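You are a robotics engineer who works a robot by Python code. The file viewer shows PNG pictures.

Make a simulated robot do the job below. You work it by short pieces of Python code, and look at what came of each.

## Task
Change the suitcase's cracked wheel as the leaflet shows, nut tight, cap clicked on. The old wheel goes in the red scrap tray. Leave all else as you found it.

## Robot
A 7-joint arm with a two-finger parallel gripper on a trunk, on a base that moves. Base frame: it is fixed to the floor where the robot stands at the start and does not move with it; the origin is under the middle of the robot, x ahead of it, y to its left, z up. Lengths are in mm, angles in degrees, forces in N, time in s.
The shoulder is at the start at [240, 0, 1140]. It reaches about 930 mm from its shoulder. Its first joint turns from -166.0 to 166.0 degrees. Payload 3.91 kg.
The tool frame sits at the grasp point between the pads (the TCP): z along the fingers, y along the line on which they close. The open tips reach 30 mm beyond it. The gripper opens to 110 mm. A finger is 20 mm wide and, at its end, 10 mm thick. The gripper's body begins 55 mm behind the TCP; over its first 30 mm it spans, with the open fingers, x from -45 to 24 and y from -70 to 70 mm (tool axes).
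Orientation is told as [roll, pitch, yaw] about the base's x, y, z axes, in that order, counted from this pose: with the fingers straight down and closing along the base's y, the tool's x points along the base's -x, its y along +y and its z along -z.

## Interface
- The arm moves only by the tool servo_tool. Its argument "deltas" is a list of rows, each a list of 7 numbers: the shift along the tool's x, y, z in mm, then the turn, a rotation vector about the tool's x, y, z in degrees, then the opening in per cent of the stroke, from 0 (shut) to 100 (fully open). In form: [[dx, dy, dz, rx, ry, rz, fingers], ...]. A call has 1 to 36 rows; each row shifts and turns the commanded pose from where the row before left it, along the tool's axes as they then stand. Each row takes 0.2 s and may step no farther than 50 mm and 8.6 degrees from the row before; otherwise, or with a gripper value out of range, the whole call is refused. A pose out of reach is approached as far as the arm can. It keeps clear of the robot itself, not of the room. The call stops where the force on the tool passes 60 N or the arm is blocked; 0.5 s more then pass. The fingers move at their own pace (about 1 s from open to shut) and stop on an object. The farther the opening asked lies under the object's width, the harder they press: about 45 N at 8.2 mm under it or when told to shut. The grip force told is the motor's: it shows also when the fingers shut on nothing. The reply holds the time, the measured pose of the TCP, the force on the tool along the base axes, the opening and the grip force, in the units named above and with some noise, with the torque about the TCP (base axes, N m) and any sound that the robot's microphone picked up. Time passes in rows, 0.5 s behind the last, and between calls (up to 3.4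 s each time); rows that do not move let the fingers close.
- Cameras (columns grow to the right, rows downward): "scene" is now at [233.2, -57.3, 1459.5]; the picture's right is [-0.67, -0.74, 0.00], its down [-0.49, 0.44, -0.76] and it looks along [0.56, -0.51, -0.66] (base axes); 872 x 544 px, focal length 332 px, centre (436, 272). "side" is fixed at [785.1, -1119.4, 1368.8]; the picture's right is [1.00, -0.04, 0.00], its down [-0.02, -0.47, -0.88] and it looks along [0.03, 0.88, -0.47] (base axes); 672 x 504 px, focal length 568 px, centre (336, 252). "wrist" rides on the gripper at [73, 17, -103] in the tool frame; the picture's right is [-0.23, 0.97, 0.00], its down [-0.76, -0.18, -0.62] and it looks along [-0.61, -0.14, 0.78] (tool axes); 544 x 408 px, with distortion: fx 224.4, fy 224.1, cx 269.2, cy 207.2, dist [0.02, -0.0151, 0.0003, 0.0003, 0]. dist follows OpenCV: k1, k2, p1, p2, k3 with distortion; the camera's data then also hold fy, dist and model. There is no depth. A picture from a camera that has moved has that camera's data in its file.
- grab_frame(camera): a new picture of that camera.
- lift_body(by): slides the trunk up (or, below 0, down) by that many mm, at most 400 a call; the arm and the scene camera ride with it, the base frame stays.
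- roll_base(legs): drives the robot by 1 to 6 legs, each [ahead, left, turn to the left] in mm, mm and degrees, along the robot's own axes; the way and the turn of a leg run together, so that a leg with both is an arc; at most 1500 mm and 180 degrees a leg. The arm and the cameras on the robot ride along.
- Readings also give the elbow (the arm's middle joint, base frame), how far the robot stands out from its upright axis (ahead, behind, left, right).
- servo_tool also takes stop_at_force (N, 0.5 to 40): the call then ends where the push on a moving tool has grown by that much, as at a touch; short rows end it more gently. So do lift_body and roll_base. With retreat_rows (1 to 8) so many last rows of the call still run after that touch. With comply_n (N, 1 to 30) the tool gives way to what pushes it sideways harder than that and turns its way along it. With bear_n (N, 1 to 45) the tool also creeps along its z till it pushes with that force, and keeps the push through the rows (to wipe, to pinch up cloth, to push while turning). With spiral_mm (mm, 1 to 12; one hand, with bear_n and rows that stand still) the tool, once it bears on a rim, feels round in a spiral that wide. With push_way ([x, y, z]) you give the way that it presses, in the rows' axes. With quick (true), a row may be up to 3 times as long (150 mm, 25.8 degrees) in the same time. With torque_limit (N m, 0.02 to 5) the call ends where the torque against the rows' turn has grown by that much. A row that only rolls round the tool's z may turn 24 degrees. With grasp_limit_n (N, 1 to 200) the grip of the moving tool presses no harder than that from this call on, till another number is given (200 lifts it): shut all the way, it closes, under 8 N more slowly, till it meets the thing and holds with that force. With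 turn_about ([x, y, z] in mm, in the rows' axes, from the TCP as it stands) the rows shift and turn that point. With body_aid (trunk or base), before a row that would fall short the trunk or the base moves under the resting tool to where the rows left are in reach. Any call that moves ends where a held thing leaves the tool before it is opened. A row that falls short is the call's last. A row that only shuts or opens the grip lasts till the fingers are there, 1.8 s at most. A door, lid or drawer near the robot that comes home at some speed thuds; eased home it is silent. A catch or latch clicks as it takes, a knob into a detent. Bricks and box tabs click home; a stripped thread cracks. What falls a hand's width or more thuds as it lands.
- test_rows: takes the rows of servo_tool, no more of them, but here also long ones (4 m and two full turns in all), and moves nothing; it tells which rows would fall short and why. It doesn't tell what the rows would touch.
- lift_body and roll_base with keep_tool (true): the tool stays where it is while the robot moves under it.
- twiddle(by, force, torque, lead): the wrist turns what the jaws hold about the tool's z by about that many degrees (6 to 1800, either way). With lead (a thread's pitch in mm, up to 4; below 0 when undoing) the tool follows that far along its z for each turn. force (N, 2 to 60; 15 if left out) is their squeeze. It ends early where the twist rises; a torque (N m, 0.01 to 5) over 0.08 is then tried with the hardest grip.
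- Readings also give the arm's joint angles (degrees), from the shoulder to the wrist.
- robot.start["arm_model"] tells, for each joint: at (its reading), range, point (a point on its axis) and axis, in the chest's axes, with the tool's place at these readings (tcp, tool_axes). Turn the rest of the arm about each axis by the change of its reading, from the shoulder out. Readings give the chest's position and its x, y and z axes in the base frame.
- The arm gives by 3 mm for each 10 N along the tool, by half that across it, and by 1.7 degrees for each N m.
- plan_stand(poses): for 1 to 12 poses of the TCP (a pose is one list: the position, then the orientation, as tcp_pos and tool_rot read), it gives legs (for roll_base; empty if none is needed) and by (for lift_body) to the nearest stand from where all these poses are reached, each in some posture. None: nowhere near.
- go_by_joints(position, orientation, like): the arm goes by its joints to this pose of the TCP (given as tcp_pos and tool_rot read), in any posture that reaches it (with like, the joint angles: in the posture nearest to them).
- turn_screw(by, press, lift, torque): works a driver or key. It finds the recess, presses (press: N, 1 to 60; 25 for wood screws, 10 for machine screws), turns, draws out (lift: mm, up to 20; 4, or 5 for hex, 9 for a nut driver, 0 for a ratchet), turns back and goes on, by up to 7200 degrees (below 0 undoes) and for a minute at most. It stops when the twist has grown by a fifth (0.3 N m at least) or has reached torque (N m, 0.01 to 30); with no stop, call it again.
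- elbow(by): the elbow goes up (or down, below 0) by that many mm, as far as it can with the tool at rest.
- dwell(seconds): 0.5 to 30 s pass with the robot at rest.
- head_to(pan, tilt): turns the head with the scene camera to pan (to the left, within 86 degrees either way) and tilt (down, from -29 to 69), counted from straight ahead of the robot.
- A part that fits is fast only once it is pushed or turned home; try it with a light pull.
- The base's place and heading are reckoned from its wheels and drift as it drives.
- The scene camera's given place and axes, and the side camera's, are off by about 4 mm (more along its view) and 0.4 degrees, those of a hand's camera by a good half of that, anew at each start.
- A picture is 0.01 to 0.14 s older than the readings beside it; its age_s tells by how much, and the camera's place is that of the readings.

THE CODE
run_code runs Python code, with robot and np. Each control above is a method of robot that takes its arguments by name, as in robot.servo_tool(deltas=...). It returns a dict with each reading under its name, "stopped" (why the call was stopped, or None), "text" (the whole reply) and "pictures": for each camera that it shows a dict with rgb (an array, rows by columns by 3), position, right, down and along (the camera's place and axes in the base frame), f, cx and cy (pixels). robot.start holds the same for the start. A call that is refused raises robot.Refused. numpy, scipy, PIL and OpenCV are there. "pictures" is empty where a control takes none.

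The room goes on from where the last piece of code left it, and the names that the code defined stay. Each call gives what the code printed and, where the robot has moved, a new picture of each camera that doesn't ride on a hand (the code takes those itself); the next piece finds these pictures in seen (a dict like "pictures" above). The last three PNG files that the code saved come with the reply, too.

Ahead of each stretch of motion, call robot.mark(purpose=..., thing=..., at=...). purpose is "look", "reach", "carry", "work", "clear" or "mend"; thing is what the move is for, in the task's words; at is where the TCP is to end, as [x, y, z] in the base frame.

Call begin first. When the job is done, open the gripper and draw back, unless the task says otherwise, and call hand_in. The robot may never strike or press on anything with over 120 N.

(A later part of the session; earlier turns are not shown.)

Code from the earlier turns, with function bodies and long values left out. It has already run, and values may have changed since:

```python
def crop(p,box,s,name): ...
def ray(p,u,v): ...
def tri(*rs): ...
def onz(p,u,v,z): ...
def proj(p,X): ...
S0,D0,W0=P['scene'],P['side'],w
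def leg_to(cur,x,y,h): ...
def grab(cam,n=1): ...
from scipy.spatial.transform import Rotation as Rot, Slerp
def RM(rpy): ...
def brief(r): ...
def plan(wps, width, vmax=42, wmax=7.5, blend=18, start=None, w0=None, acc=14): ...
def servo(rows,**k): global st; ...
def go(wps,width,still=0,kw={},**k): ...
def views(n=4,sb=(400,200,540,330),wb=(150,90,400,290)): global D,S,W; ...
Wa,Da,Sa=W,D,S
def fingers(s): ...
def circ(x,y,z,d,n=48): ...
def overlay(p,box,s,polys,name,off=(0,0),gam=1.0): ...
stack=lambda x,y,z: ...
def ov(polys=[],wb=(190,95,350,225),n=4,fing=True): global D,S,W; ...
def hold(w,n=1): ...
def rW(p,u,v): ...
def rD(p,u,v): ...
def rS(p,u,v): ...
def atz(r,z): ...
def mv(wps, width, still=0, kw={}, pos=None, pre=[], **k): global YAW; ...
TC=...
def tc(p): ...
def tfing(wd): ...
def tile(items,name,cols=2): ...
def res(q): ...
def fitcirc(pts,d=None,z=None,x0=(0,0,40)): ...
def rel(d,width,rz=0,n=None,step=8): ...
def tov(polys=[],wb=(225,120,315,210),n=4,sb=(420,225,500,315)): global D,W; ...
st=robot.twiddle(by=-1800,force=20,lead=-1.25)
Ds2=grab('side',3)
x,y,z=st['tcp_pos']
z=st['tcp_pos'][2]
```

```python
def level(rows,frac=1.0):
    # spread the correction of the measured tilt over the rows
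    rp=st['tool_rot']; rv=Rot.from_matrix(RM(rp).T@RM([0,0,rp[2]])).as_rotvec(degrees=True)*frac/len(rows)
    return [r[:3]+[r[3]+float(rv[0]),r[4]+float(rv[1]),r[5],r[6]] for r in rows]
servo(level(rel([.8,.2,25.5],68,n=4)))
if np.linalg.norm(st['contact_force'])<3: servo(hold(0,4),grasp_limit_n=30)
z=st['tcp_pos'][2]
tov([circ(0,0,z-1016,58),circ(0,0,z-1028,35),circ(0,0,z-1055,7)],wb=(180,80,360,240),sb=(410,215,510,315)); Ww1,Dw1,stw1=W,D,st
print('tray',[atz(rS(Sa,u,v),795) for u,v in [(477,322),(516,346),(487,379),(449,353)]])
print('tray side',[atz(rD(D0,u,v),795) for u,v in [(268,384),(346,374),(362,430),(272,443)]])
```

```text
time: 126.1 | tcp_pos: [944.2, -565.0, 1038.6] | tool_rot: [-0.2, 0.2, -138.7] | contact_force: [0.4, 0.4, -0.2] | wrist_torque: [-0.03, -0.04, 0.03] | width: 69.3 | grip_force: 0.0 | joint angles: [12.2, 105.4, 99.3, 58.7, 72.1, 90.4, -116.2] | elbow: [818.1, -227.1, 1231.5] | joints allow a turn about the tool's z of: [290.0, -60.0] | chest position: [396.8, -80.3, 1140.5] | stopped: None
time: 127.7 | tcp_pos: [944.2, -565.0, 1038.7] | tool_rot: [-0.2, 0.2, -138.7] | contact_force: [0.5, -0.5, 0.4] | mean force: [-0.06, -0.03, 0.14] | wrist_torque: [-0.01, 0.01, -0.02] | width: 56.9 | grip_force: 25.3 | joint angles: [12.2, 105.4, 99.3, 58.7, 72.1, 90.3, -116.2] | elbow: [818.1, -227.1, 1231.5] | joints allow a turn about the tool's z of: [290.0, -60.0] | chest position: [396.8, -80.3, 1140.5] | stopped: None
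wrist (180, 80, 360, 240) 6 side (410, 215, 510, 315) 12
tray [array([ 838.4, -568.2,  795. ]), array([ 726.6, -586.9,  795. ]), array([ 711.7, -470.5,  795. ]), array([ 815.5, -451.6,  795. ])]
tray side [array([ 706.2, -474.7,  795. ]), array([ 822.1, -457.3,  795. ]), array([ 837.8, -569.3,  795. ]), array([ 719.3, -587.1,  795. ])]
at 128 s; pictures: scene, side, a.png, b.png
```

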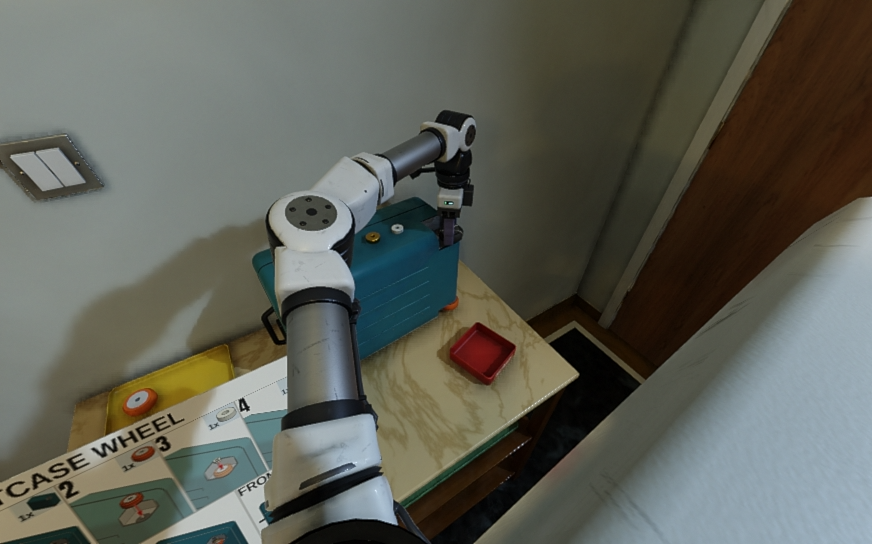

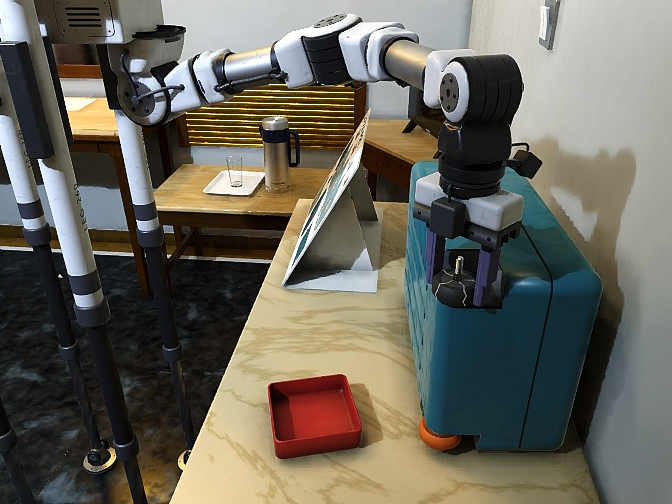

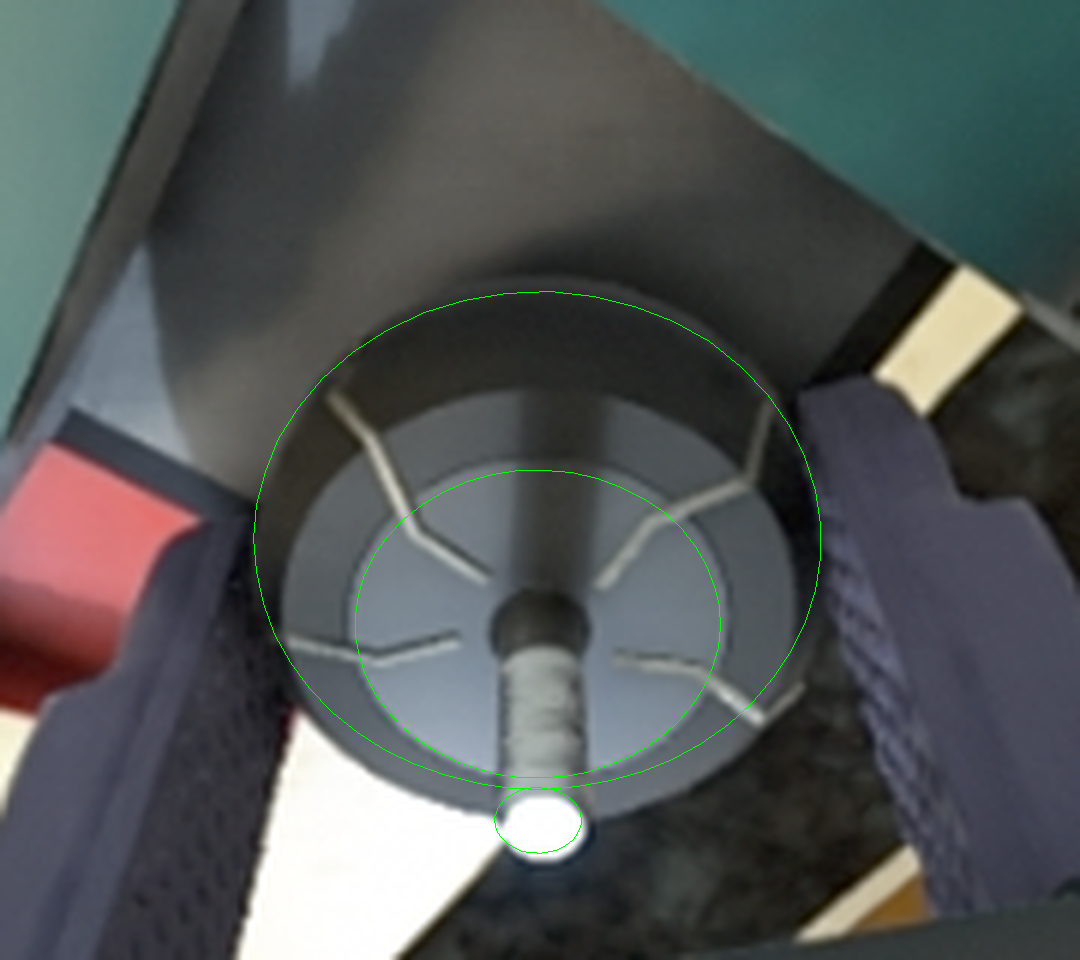

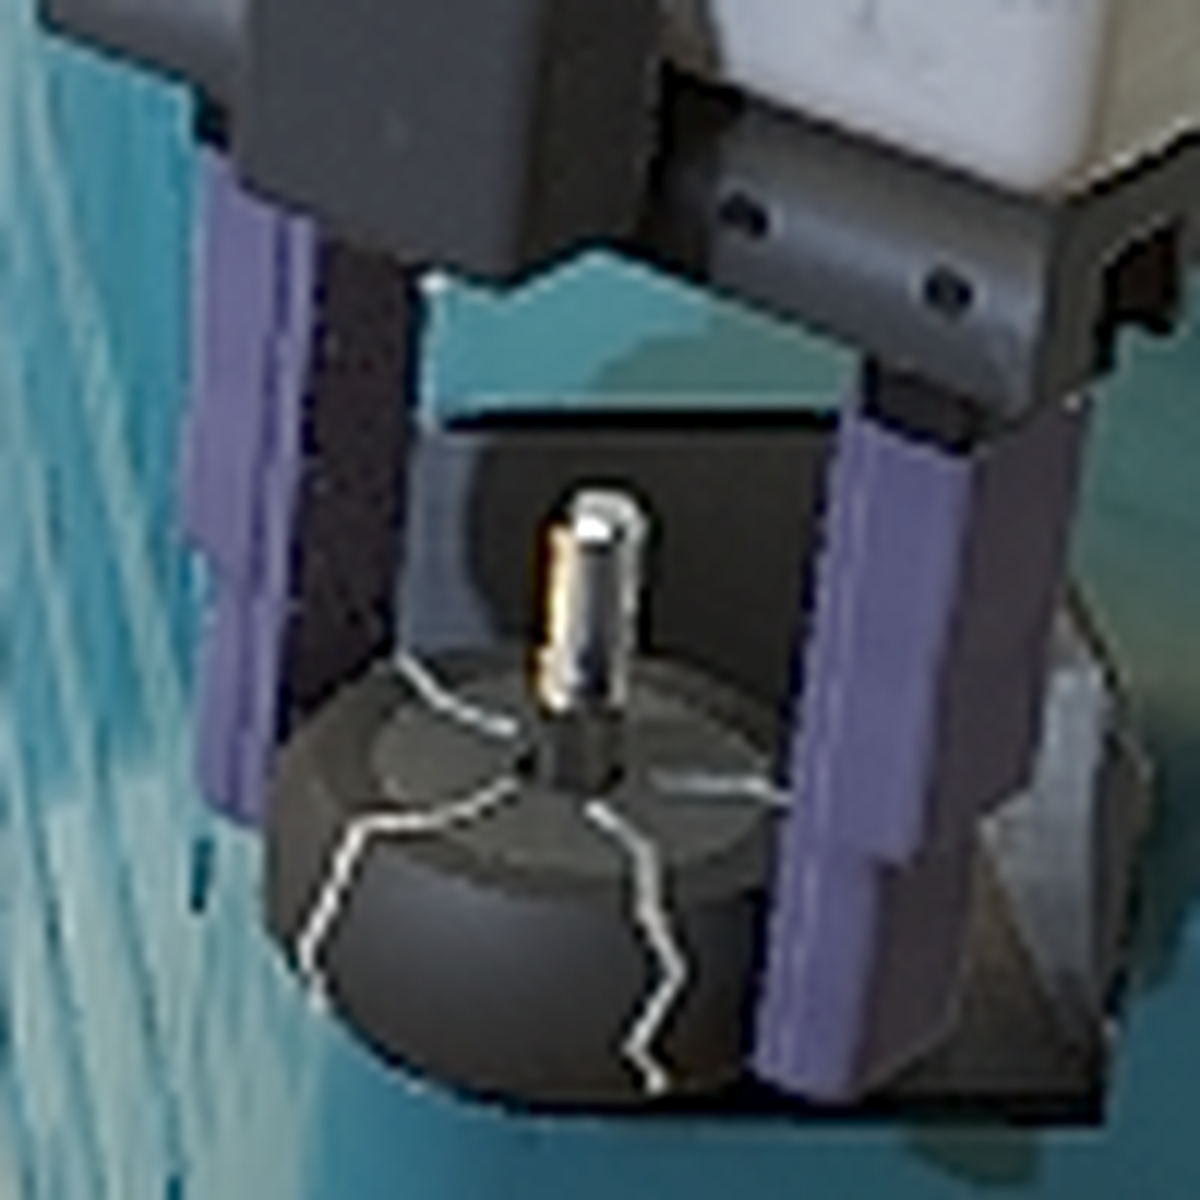

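```python
robot.mark(purpose='carry',thing='cracked wheel',at=[772,-521,802])
servo([[0,0,-d,0,0,0,0] for d in (2,4,6,7,7,7,7,7,6)])
Ww2=grab('wrist',3);Dw2=grab('side',3);stw2=st
x,y,z=st['tcp_pos']
if np.linalg.norm(st['contact_force'])<4 and st['width']>50:
    wp=[[x,y,1115,0,0,221],[800,-528,1100,0,0,221],[772,-521,1020,0,0,221],[772,-521,920,0,0,221]]
    t=robot.test_rows(deltas=plan(wp+[[772,-521,800,0,0,221]],0,start=[x,y,z,0,0,221]))['text'];print(t)
    if t.startswith('every'): mv([q[:3] for q in wp],0,blend=9,acc=10)
overlay(Dw2,(410,200,510,315),8,[],'c.png',gam=.7)
overlay(Ww2,(180,60,360,240),5,[],'a.png',gam=.7)
Dbare=grab('side',4);overlay(Dbare,(420,235,510,315),10,[],'b.png',gam=.7)
```

```text
time: 129.8 | tcp_pos: [945.5, -565.5, 1093.3] | tool_rot: [-0.1, 0.1, -138.7] | contact_force: [0.3, 0.2, -1.1] | wrist_torque: [0.03, -0.03, 0.03] | width: 56.9 | grip_force: 26.1 | joint angles: [13.8, 109.0, 97.6, 54.1, 70.2, 95.1, -114.1] | elbow: [810.4, -235.6, 1253.1] | joints allow a turn about the tool's z of: [280.0, -60.0] | chest position: [396.7, -80.3, 1140.5] | stopped: None
every row is in reach
time: 132.7 | tcp_pos: [772.5, -522.9, 919.1] | tool_rot: [-0.1, 0.1, -138.7] | contact_force: [0.7, -0.3, -0.9] | wrist_torque: [0.02, 0.0, -0.03] | width: 56.9 | grip_force: 26.2 | joint angles: [3.7, 102.1, 102.8, 100.6, 80.0, 75.5, -148.2] | elbow: [839.6, -177.0, 1207.4] | joints allow a turn about the tool's z of: [320.0, -30.0] | chest position: [396.8, -80.3, 1140.7] | stopped: None
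at 133 s; pictures: scene, side, c.png, a.png, b.png
```

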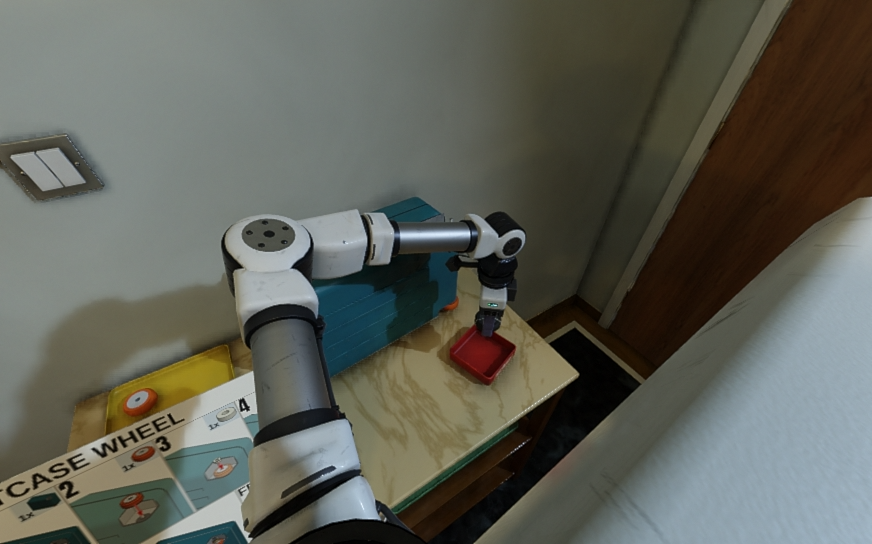

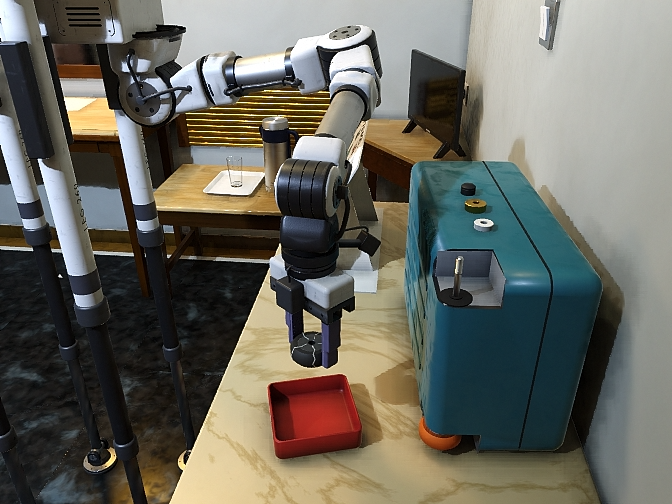

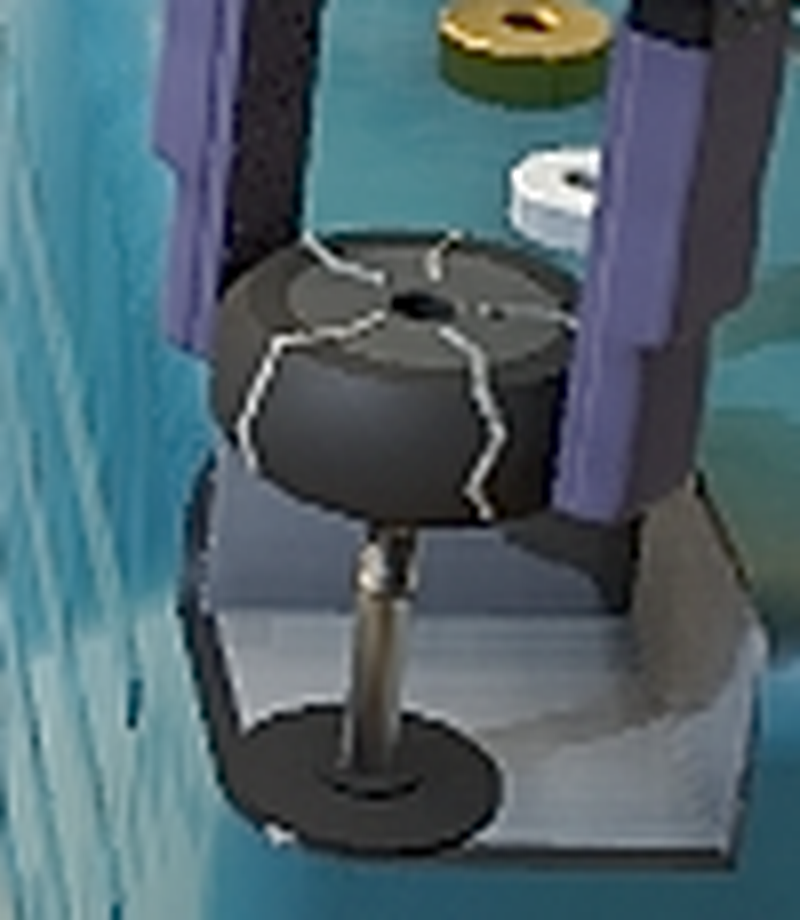

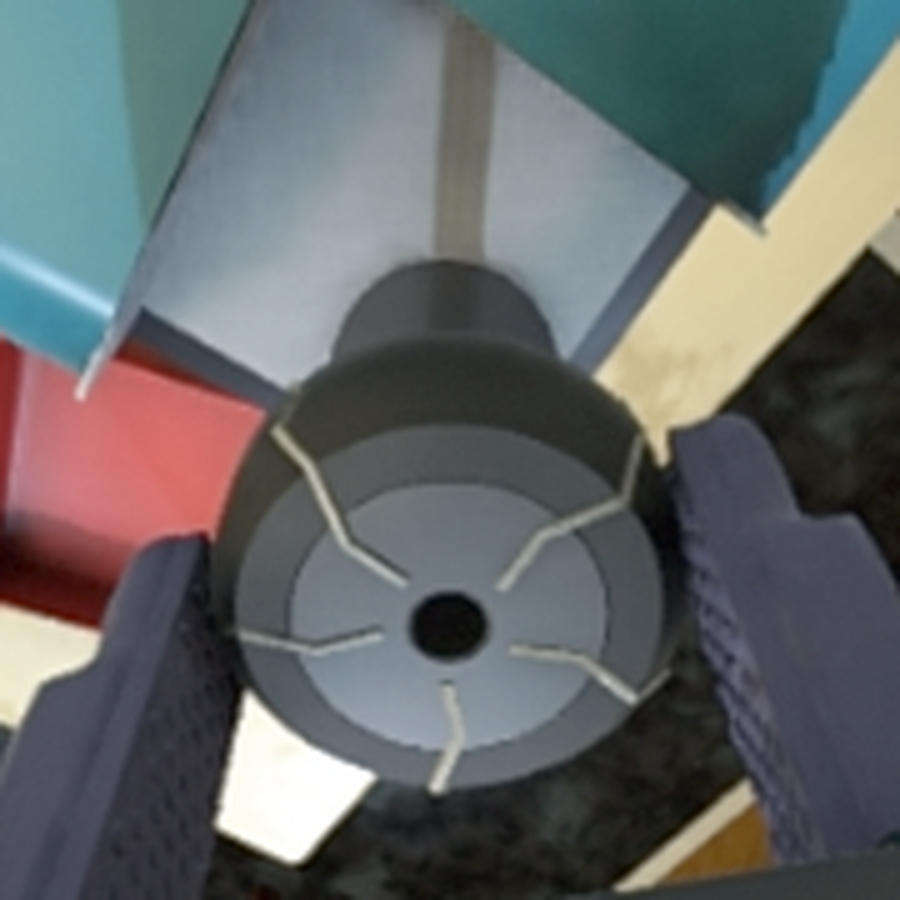

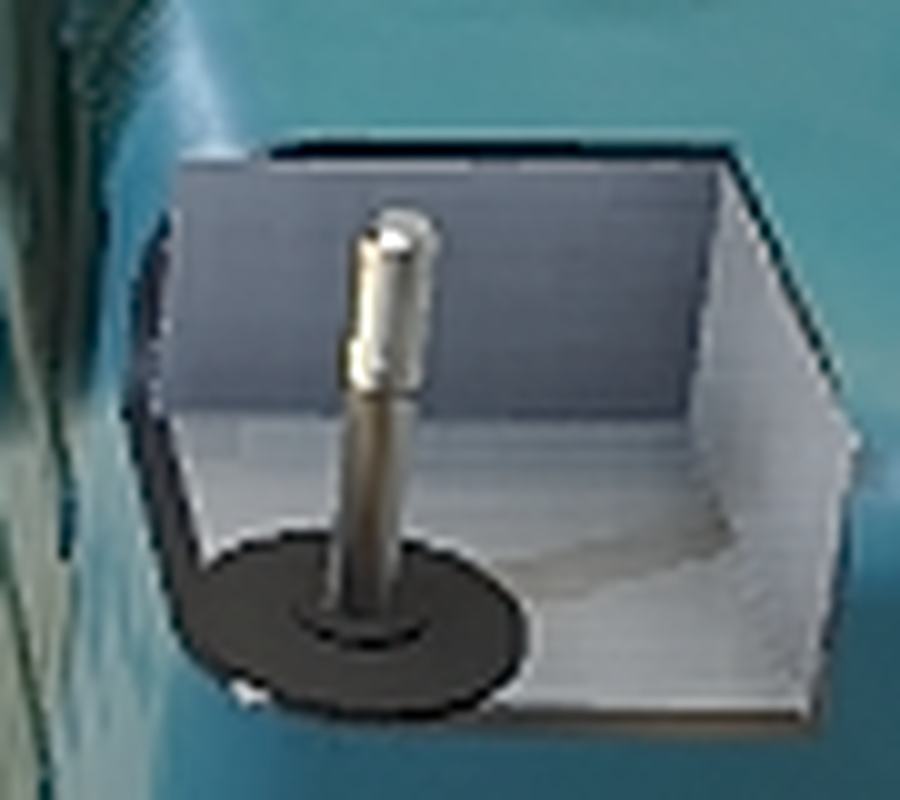

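```python
mv([[772,-521,811]],0,acc=10)
servo([[0,0,2,0,0,0,0]]*12,stop_at_force=3)
tov([],wb=(130,40,410,280),sb=(260,360,370,465))
```

```text
time: 134.5 | tcp_pos: [769.9, -521.9, 810.7] | tool_rot: [-0.1, 0.2, -138.7] | contact_force: [0.2, 0.1, -0.7] | wrist_torque: [-0.01, 0.01, 0.01] | width: 56.9 | grip_force: 25.6 | joint angles: [6.4, 93.8, 111.9, 97.8, 89.1, 67.9, -149.9] | elbow: [843.9, -191.4, 1153.8] | joints allow a turn about the tool's z of: [320.0, -20.0] | chest position: [396.8, -80.4, 1140.7] | stopped: None
time: 136.7 | tcp_pos: [770.3, -521.4, 798.6] | tool_rot: [-0.1, 0.2, -138.7] | contact_force: [-0.4, 0.5, -0.4] | wrist_torque: [0.01, -0.02, 0.08] | width: 56.9 | grip_force: 25.7 | joint angles: [6.8, 92.7, 112.9, 96.9, 90.0, 67.1, -149.7] | elbow: [840.4, -198.0, 1142.6] | joints allow a turn about the tool's z of: [320.0, -20.0] | chest position: [396.7, -80.3, 1140.7] | stopped in row 8: the force on the tool changed by as much as was asked; the commanded pose now lies on the row's line, as far along as the tool got | stopped: stopped in row 8: the force on the tool changed by as much as was asked; the commanded pose now lies on the row's line, as far along as the tool got
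wrist (130, 40, 410, 280) 3 side (260, 360, 370, 465) 12
at 137 s; pictures: scene, side, a.png, b.png
```

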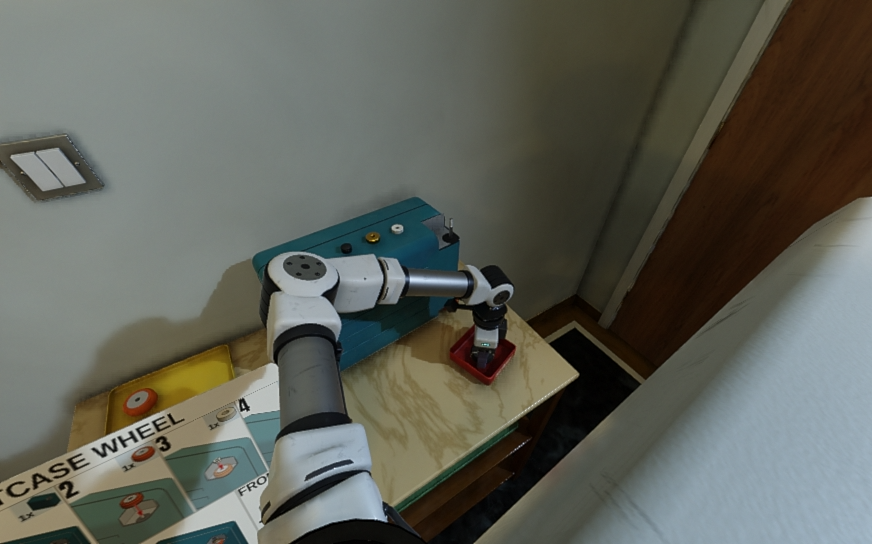

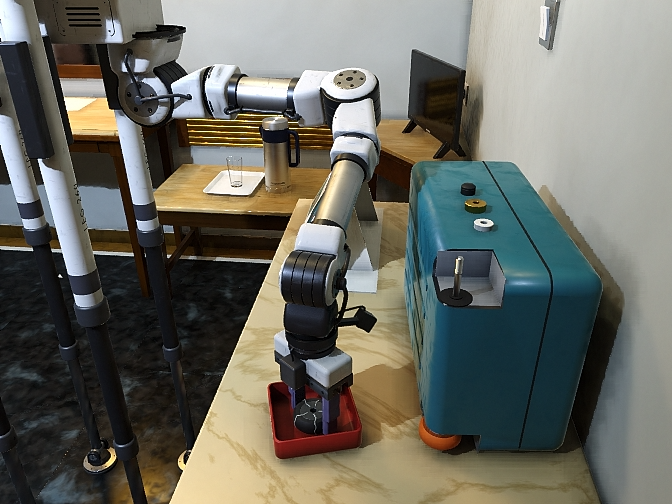

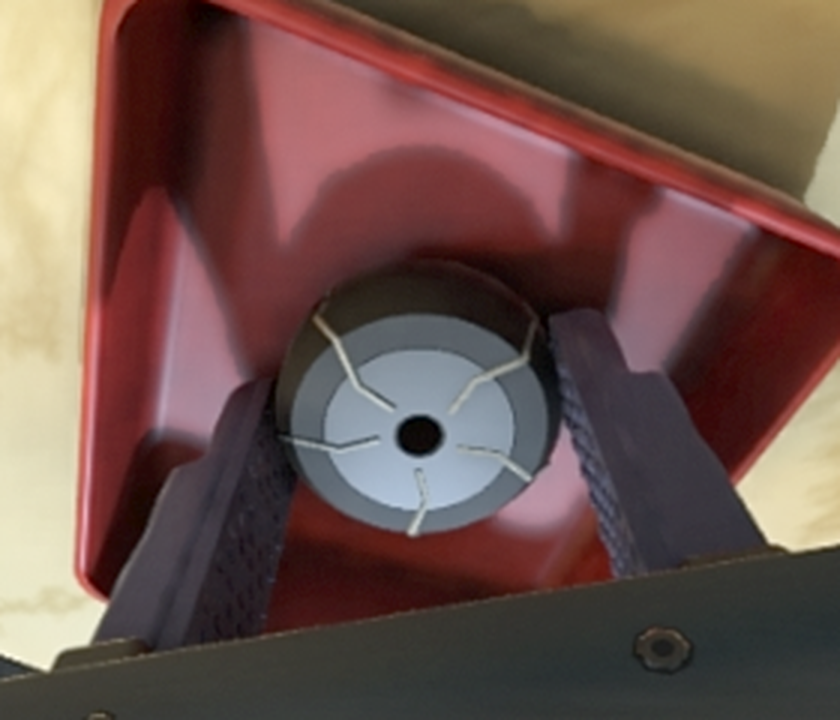

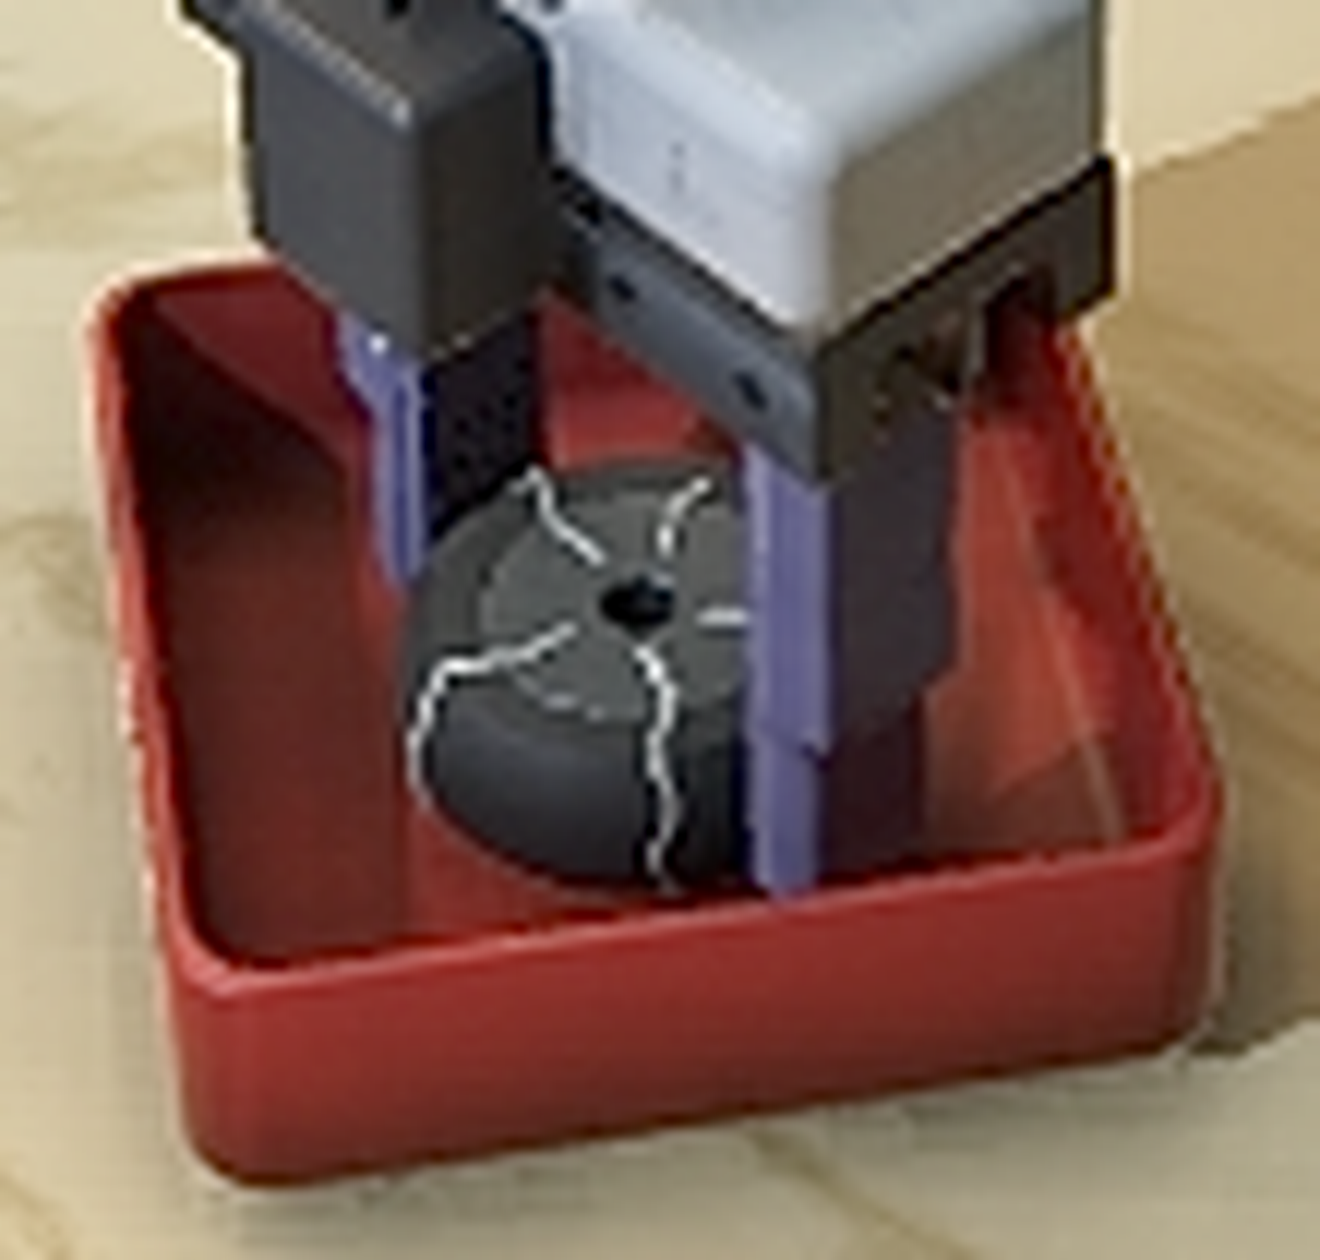

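```python
Sx=grab('scene',3)
print('spare',atz(rS(Sx,139.5,397.5),789),'table back',atz(rS(Sx,76,400),762),atz(rS(Sx,250,334),762),'tray',atz(rS(Sx,107,387),775),atz(rS(Sx,229,344),775))
x,y,z=st['tcp_pos']
wp=[[x,y,900,221],[x,y+10,1110,221],[880,-330,1150,250],[1120,90,1130,330],[1145,120,1060,335]]
rows=plan([q[:3]+[0,0,q[3]] for q in wp],76,start=[x,y,z,0,0,221],blend=20,vmax=46); print(len(rows))
t=robot.test_rows(deltas=rows+[[-8,0,260,0,0,0,70]])['text'];print(t)
if t.startswith('every'):
    robot.mark(purpose='clear',thing='cracked wheel',at=[x,y,z])
    servo(hold(72,2))
    robot.mark(purpose='reach',thing='new wheel',at=[1153,123,800])
    mv(wp,76,blend=20,vmax=46)
    W=grab('wrist',3);crop(W,(0,0,544,408),2.4,'a.png');Wp0,stp0=W,st
```

```text
spare [1160.2  119.7  789. ] table back [1270.3  237.1  762. ] [1208.1 -112.6  762. ] tray [1249.9  176.7  775. ] [1196.8  -63.4  775. ]
27
every row is in reach
time: 137.4 | tcp_pos: [770.3, -521.3, 798.6] | tool_rot: [-0.2, 0.2, -138.7] | contact_force: [0.3, 0.0, 0.4] | mean force: [0.1, -0.02, -0.12] | wrist_torque: [0.04, -0.03, -0.01] | width: 72.0 | grip_force: 0.0 | joint angles: [6.8, 92.7, 112.9, 96.9, 90.0, 67.1, -149.7] | elbow: [840.4, -198.0, 1142.6] | joints allow a turn about the tool's z of: [320.0, -20.0] | chest position: [396.8, -80.3, 1140.7] | stopped: None
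time: 143.2 | tcp_pos: [1139.8, 122.6, 1058.3] | tool_rot: [0.0, 0.2, -24.6] | contact_force: [-0.2, -0.2, 0.4] | wrist_torque: [-0.01, 0.0, 0.02] | width: 75.9 | grip_force: 0.1 | joint angles: [-47.2, 104.2, 97.1, 47.0, 75.0, 94.6, -160.2] | elbow: [780.0, 120.0, 1222.6] | joints allow a turn about the tool's z of: [330.0, -10.0] | chest position: [396.7, -80.4, 1140.8] | stopped: None
at 143 s; pictures: scene, side, a.png
```

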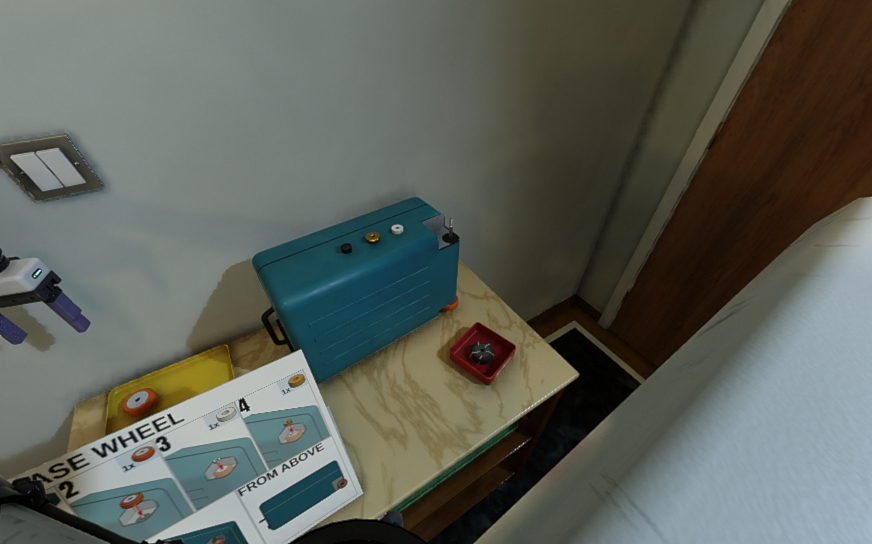

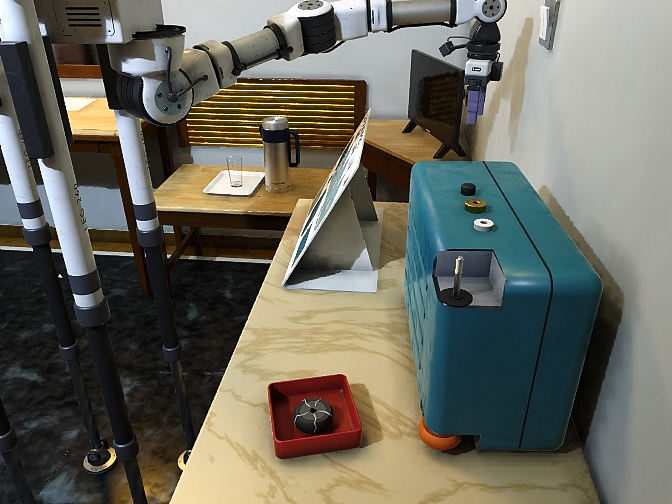

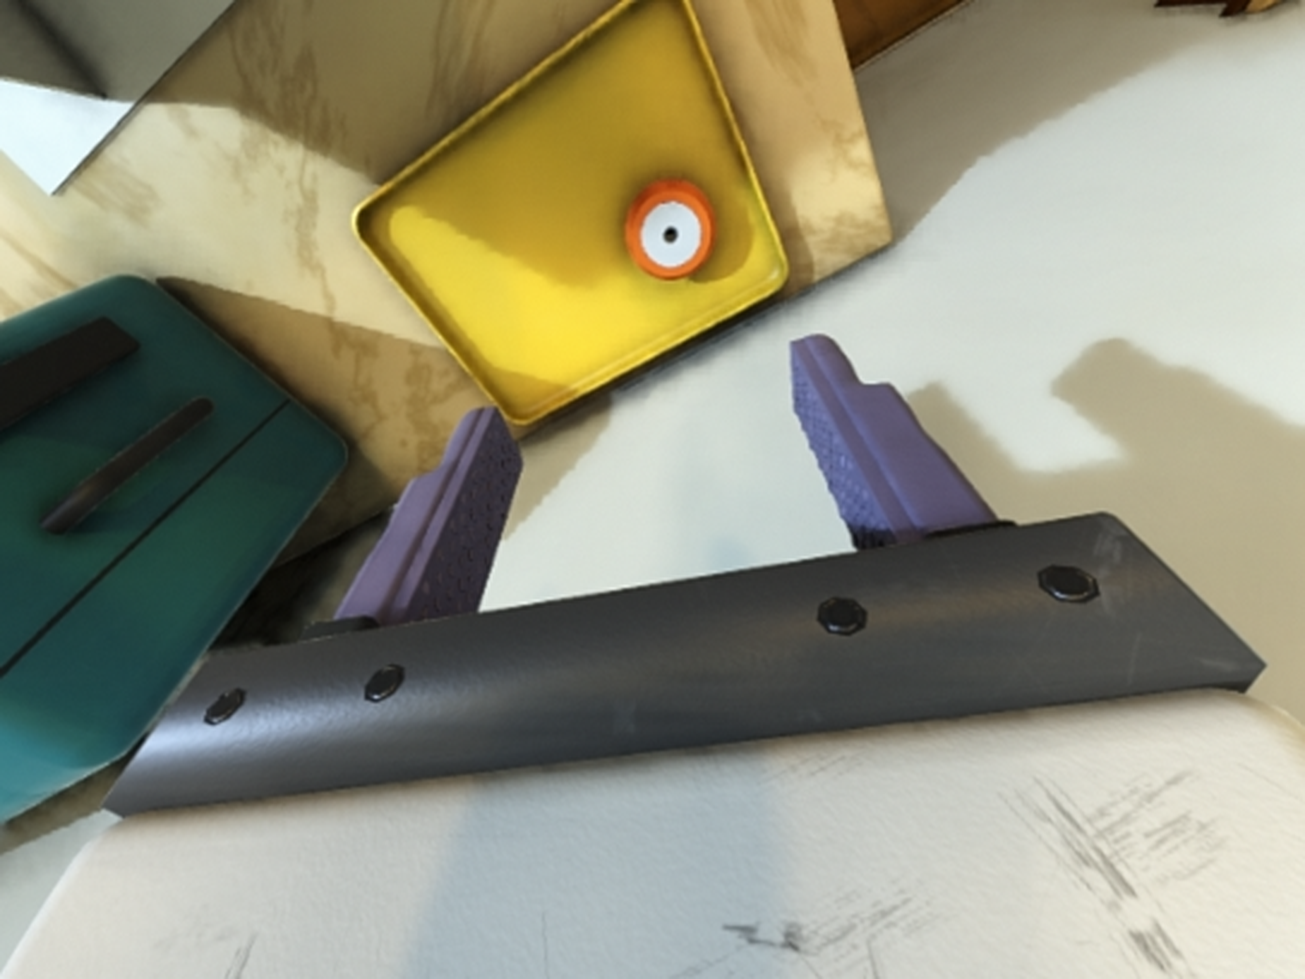

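```python
def rT(s,u,v):
    o,d=ray(TC,u,v);R=RM(s['tool_rot']);return R@o+np.array(s['tcp_pos']),R@d
print('spare',atz(rT(st,670.5/2.4,235/2.4),789))
print('back edge',atz(rT(st,890/2.4,243/2.4),762),atz(rT(st,380/2.4,510/2.4),762))
a=atz(rT(st,640/2.4,235/2.4),789);b=atz(rT(st,701/2.4,235/2.4),789);print('hub dia',np.linalg.norm(a-b))
print('old hub',np.linalg.norm(atz(ray(TC,180+348/6,80+630/6),10.5)-atz(ray(TC,180+729/6,80+630/6),10.5)))
LA,LB=np.array([861,-171,1019.]),np.array([923,255,1019.])
def clear_leaf(e,wr):
    sh=np.array([496,-90,1140.]);e=np.array(e,float);wr=np.array(wr,float)
    t=np.linspace(0,1,120)[:,None];L=LA+(LB-LA)*t;A=np.r_[sh+(e-sh)*t,e+(wr-e)*t]
    return np.linalg.norm(L[:,None]-A[None],axis=2).min().round()
sh=np.array([496,-90,1140.]);wr=np.array([1153,123,1004.]);d=wr-sh;Dd=np.linalg.norm(d);d/=Dd
l=np.cross([0,0,1],d);l/=np.linalg.norm(l);up=np.cross(d,l);rr=np.sqrt(361.7**2-Dd**2/4)
for sw in (0,10,20,30,45,55):
    e=(sh+wr)/2+rr*(np.cos(np.radians(sw))*l+np.sin(np.radians(sw))*up);print(sw,e.round(),clear_leaf(e,wr))
```

```text
spare [1157.  128.  789.]
back edge [1257.6  239.5  762. ] [1188.1 -235.1  762. ]
hub dia 38.20471175130109
old hub 36.45737236828787
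0 [ 799.   96. 1072.] 33.0
10 [ 802.   95. 1086.] 43.0
20 [ 806.   93. 1100.] 53.0
30 [ 810.   88. 1113.] 62.0
45 [ 817.   76. 1130.] 75.0
55 [ 822.   66. 1139.] 82.0
at 143 s; pictures: none, as the robot has not moved
```

```python
st=robot.elbow(by=70);brief(st)
mv([[1155,127,900]],76)
wr=np.array(st['tcp_pos'])+[0,0,205];print('clear',clear_leaf(st['elbow'],wr))
z=st['tcp_pos'][2]
tov([circ(0,0,z-788,36.5)],wb=(210,60,330,180),sb=(280,0,530,180)); crop(D,(240,0,530,180),4,'b.png')
```

```text
time: 144.8 | tcp_pos: [1139.6, 121.5, 1058.0] | tool_rot: [0.0, 0.1, -24.6] | contact_force: [0.5, -0.9, -0.8] | wrist_torque: [-0.04, -0.02, 0.01] | width: 75.9 | grip_force: 0.1 | joint angles: [-37.7, 119.6, 142.6, 47.1, 32.5, 80.3, -149.8] | elbow: [786.0, 71.8, 1297.0] | chest position: [396.7, -80.4, 1140.6] | stopped: None
time: 146.6 | tcp_pos: [1154.7, 128.6, 899.7] | tool_rot: [0.0, 0.1, -24.6] | contact_force: [-0.4, -0.1, 0.7] | wrist_torque: [-0.02, 0.0, -0.02] | width: 75.9 | grip_force: 0.1 | joint angles: [-40.8, 100.7, 127.7, 43.9, 54.4, 73.6, -154.8] | elbow: [802.7, 93.0, 1185.7] | joints allow a turn about the tool's z of: [330.0, -20.0] | chest position: [396.8, -80.4, 1140.3] | stopped: None
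clear 140.0
wrist (210, 60, 330, 180) 9 side (280, 0, 530, 180) 12
at 147 s; pictures: scene, side, a.png, b.png
```

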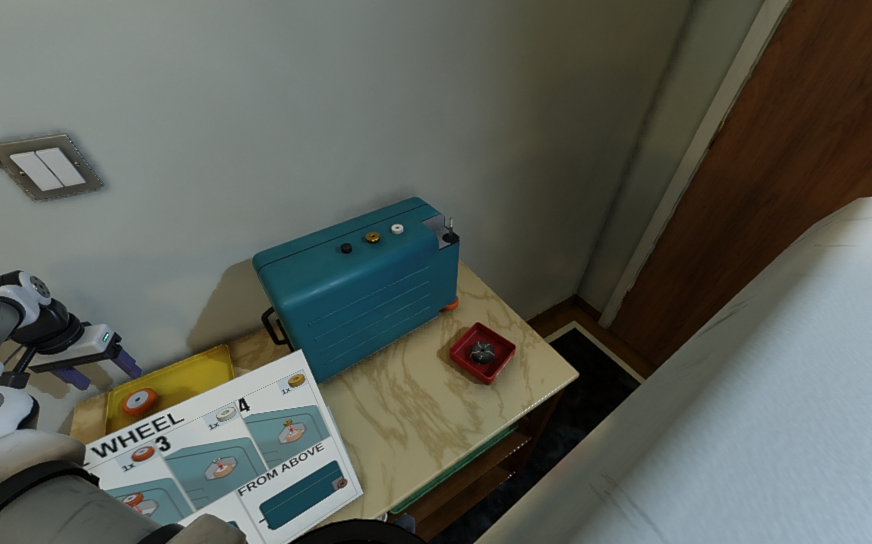

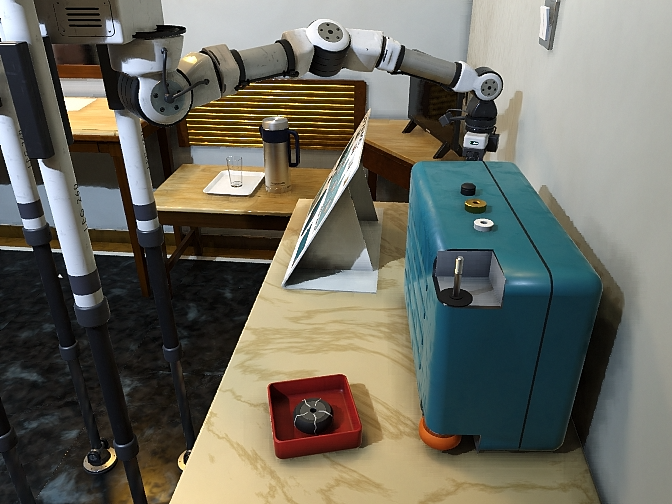

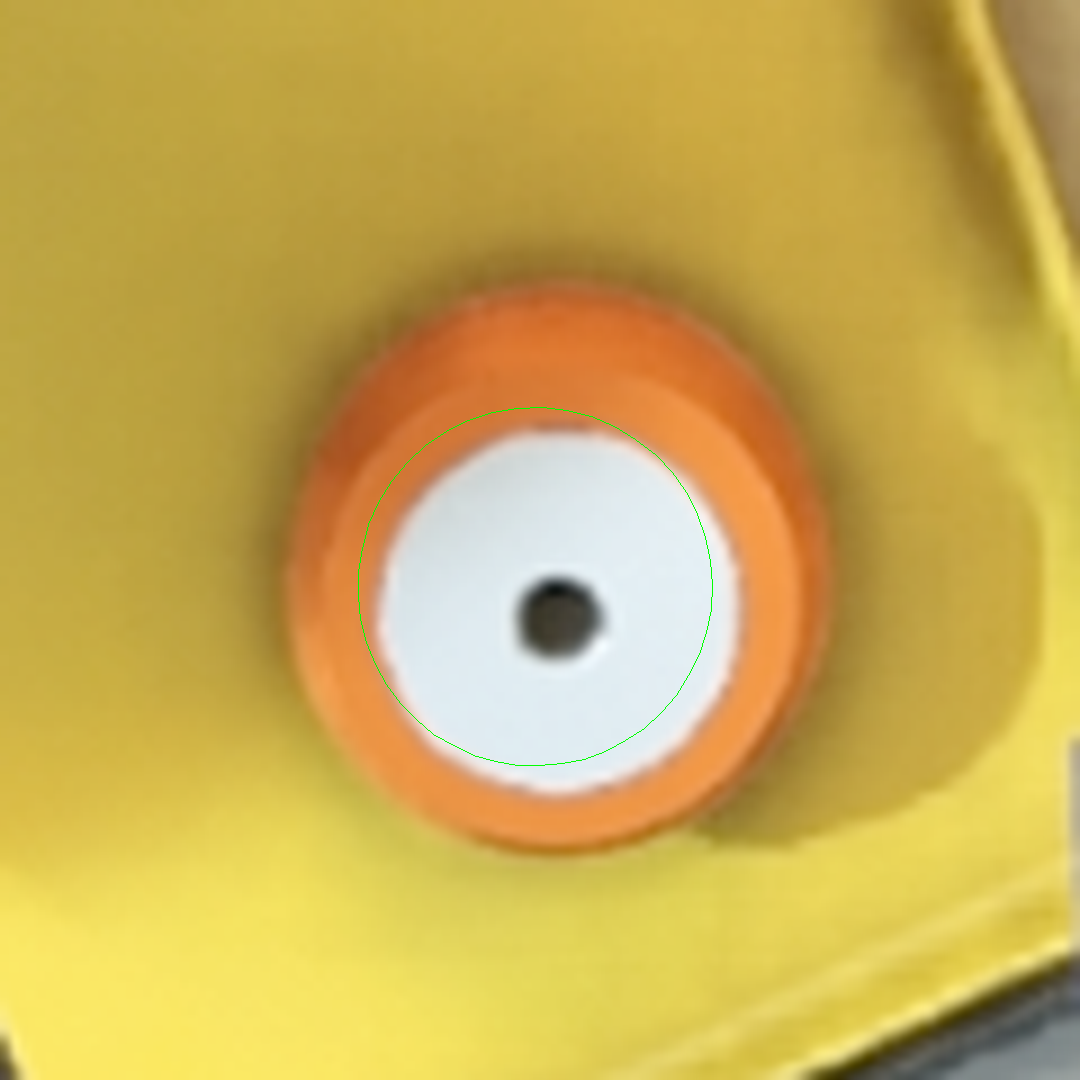

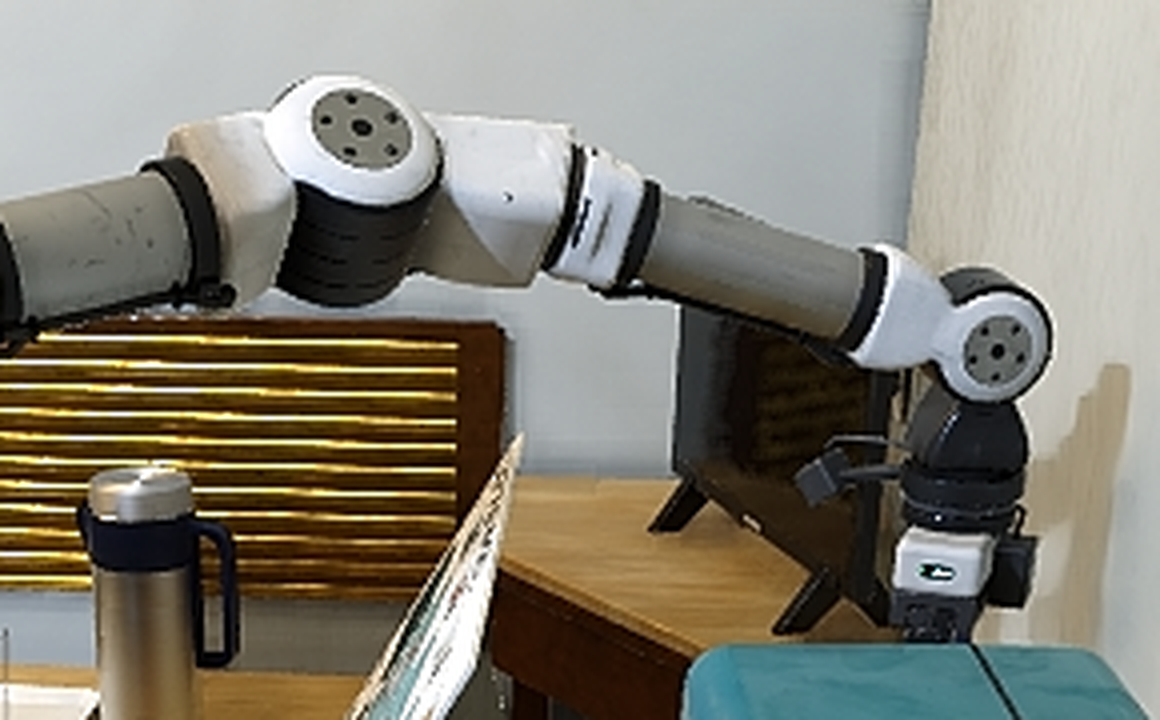

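```python
print('spare',atz(rT(st,210+559/9,60+617/9),788),tri(rT(st,210+559/9,60+617/9),rT(stp0,670.5/2.4,235/2.4)))
base0=st['robot x, y, heading']
st=robot.roll_base(legs=[[10,180,0]],keep_tool=True);print(st['text'])
wr=np.array(st['tcp_pos'])+[0,0,205];print('clear',clear_leaf(st['elbow'],wr))
z=st['tcp_pos'][2]
tov([circ(0,0,z-788,36.5)],wb=(210,60,330,180),sb=(280,0,530,180)); crop(D,(240,0,530,180),4,'b.png')
```

```text
spare [1157.7  129.3  788. ] (array([1159. ,  127.6,  781.5]), [0.7, 0.7])
time: 150.7
tcp_pos: [1155.7, 127.1, 899.1]
tool_rot: [0.1, 0.1, -24.6]
contact_force: [0.3, -0.5, 0.9]
wrist_torque: [0.02, -0.01, 0.04]
width: 75.9
grip_force: 0.1
joint angles: [-28.4, 115.3, 143.7, 68.7, 39.1, 58.5, -172.7]
elbow: [843.9, 197.2, 1269.7]
trunk travel left (down, up): [-656.0, 26.0]
robot x, y, heading: [285.8, 111.6, -5.5]
stands out: [913.0, 340.0, 340.0, 340.0]
chest position: [424.2, 96.6, 1140.6]
chest axes: [[0.9957, -0.0924, 0.0001], [0.0924, 0.9957, 0.0001], [-0.0001, -0.0001, 1.0]]
head pan, tilt: [-35.0, 42.0]
clear 190.0
wrist (210, 60, 330, 180) 9 side (280, 0, 530, 180) 12
at 151 s; pictures: scene, side, a.png, b.png
```

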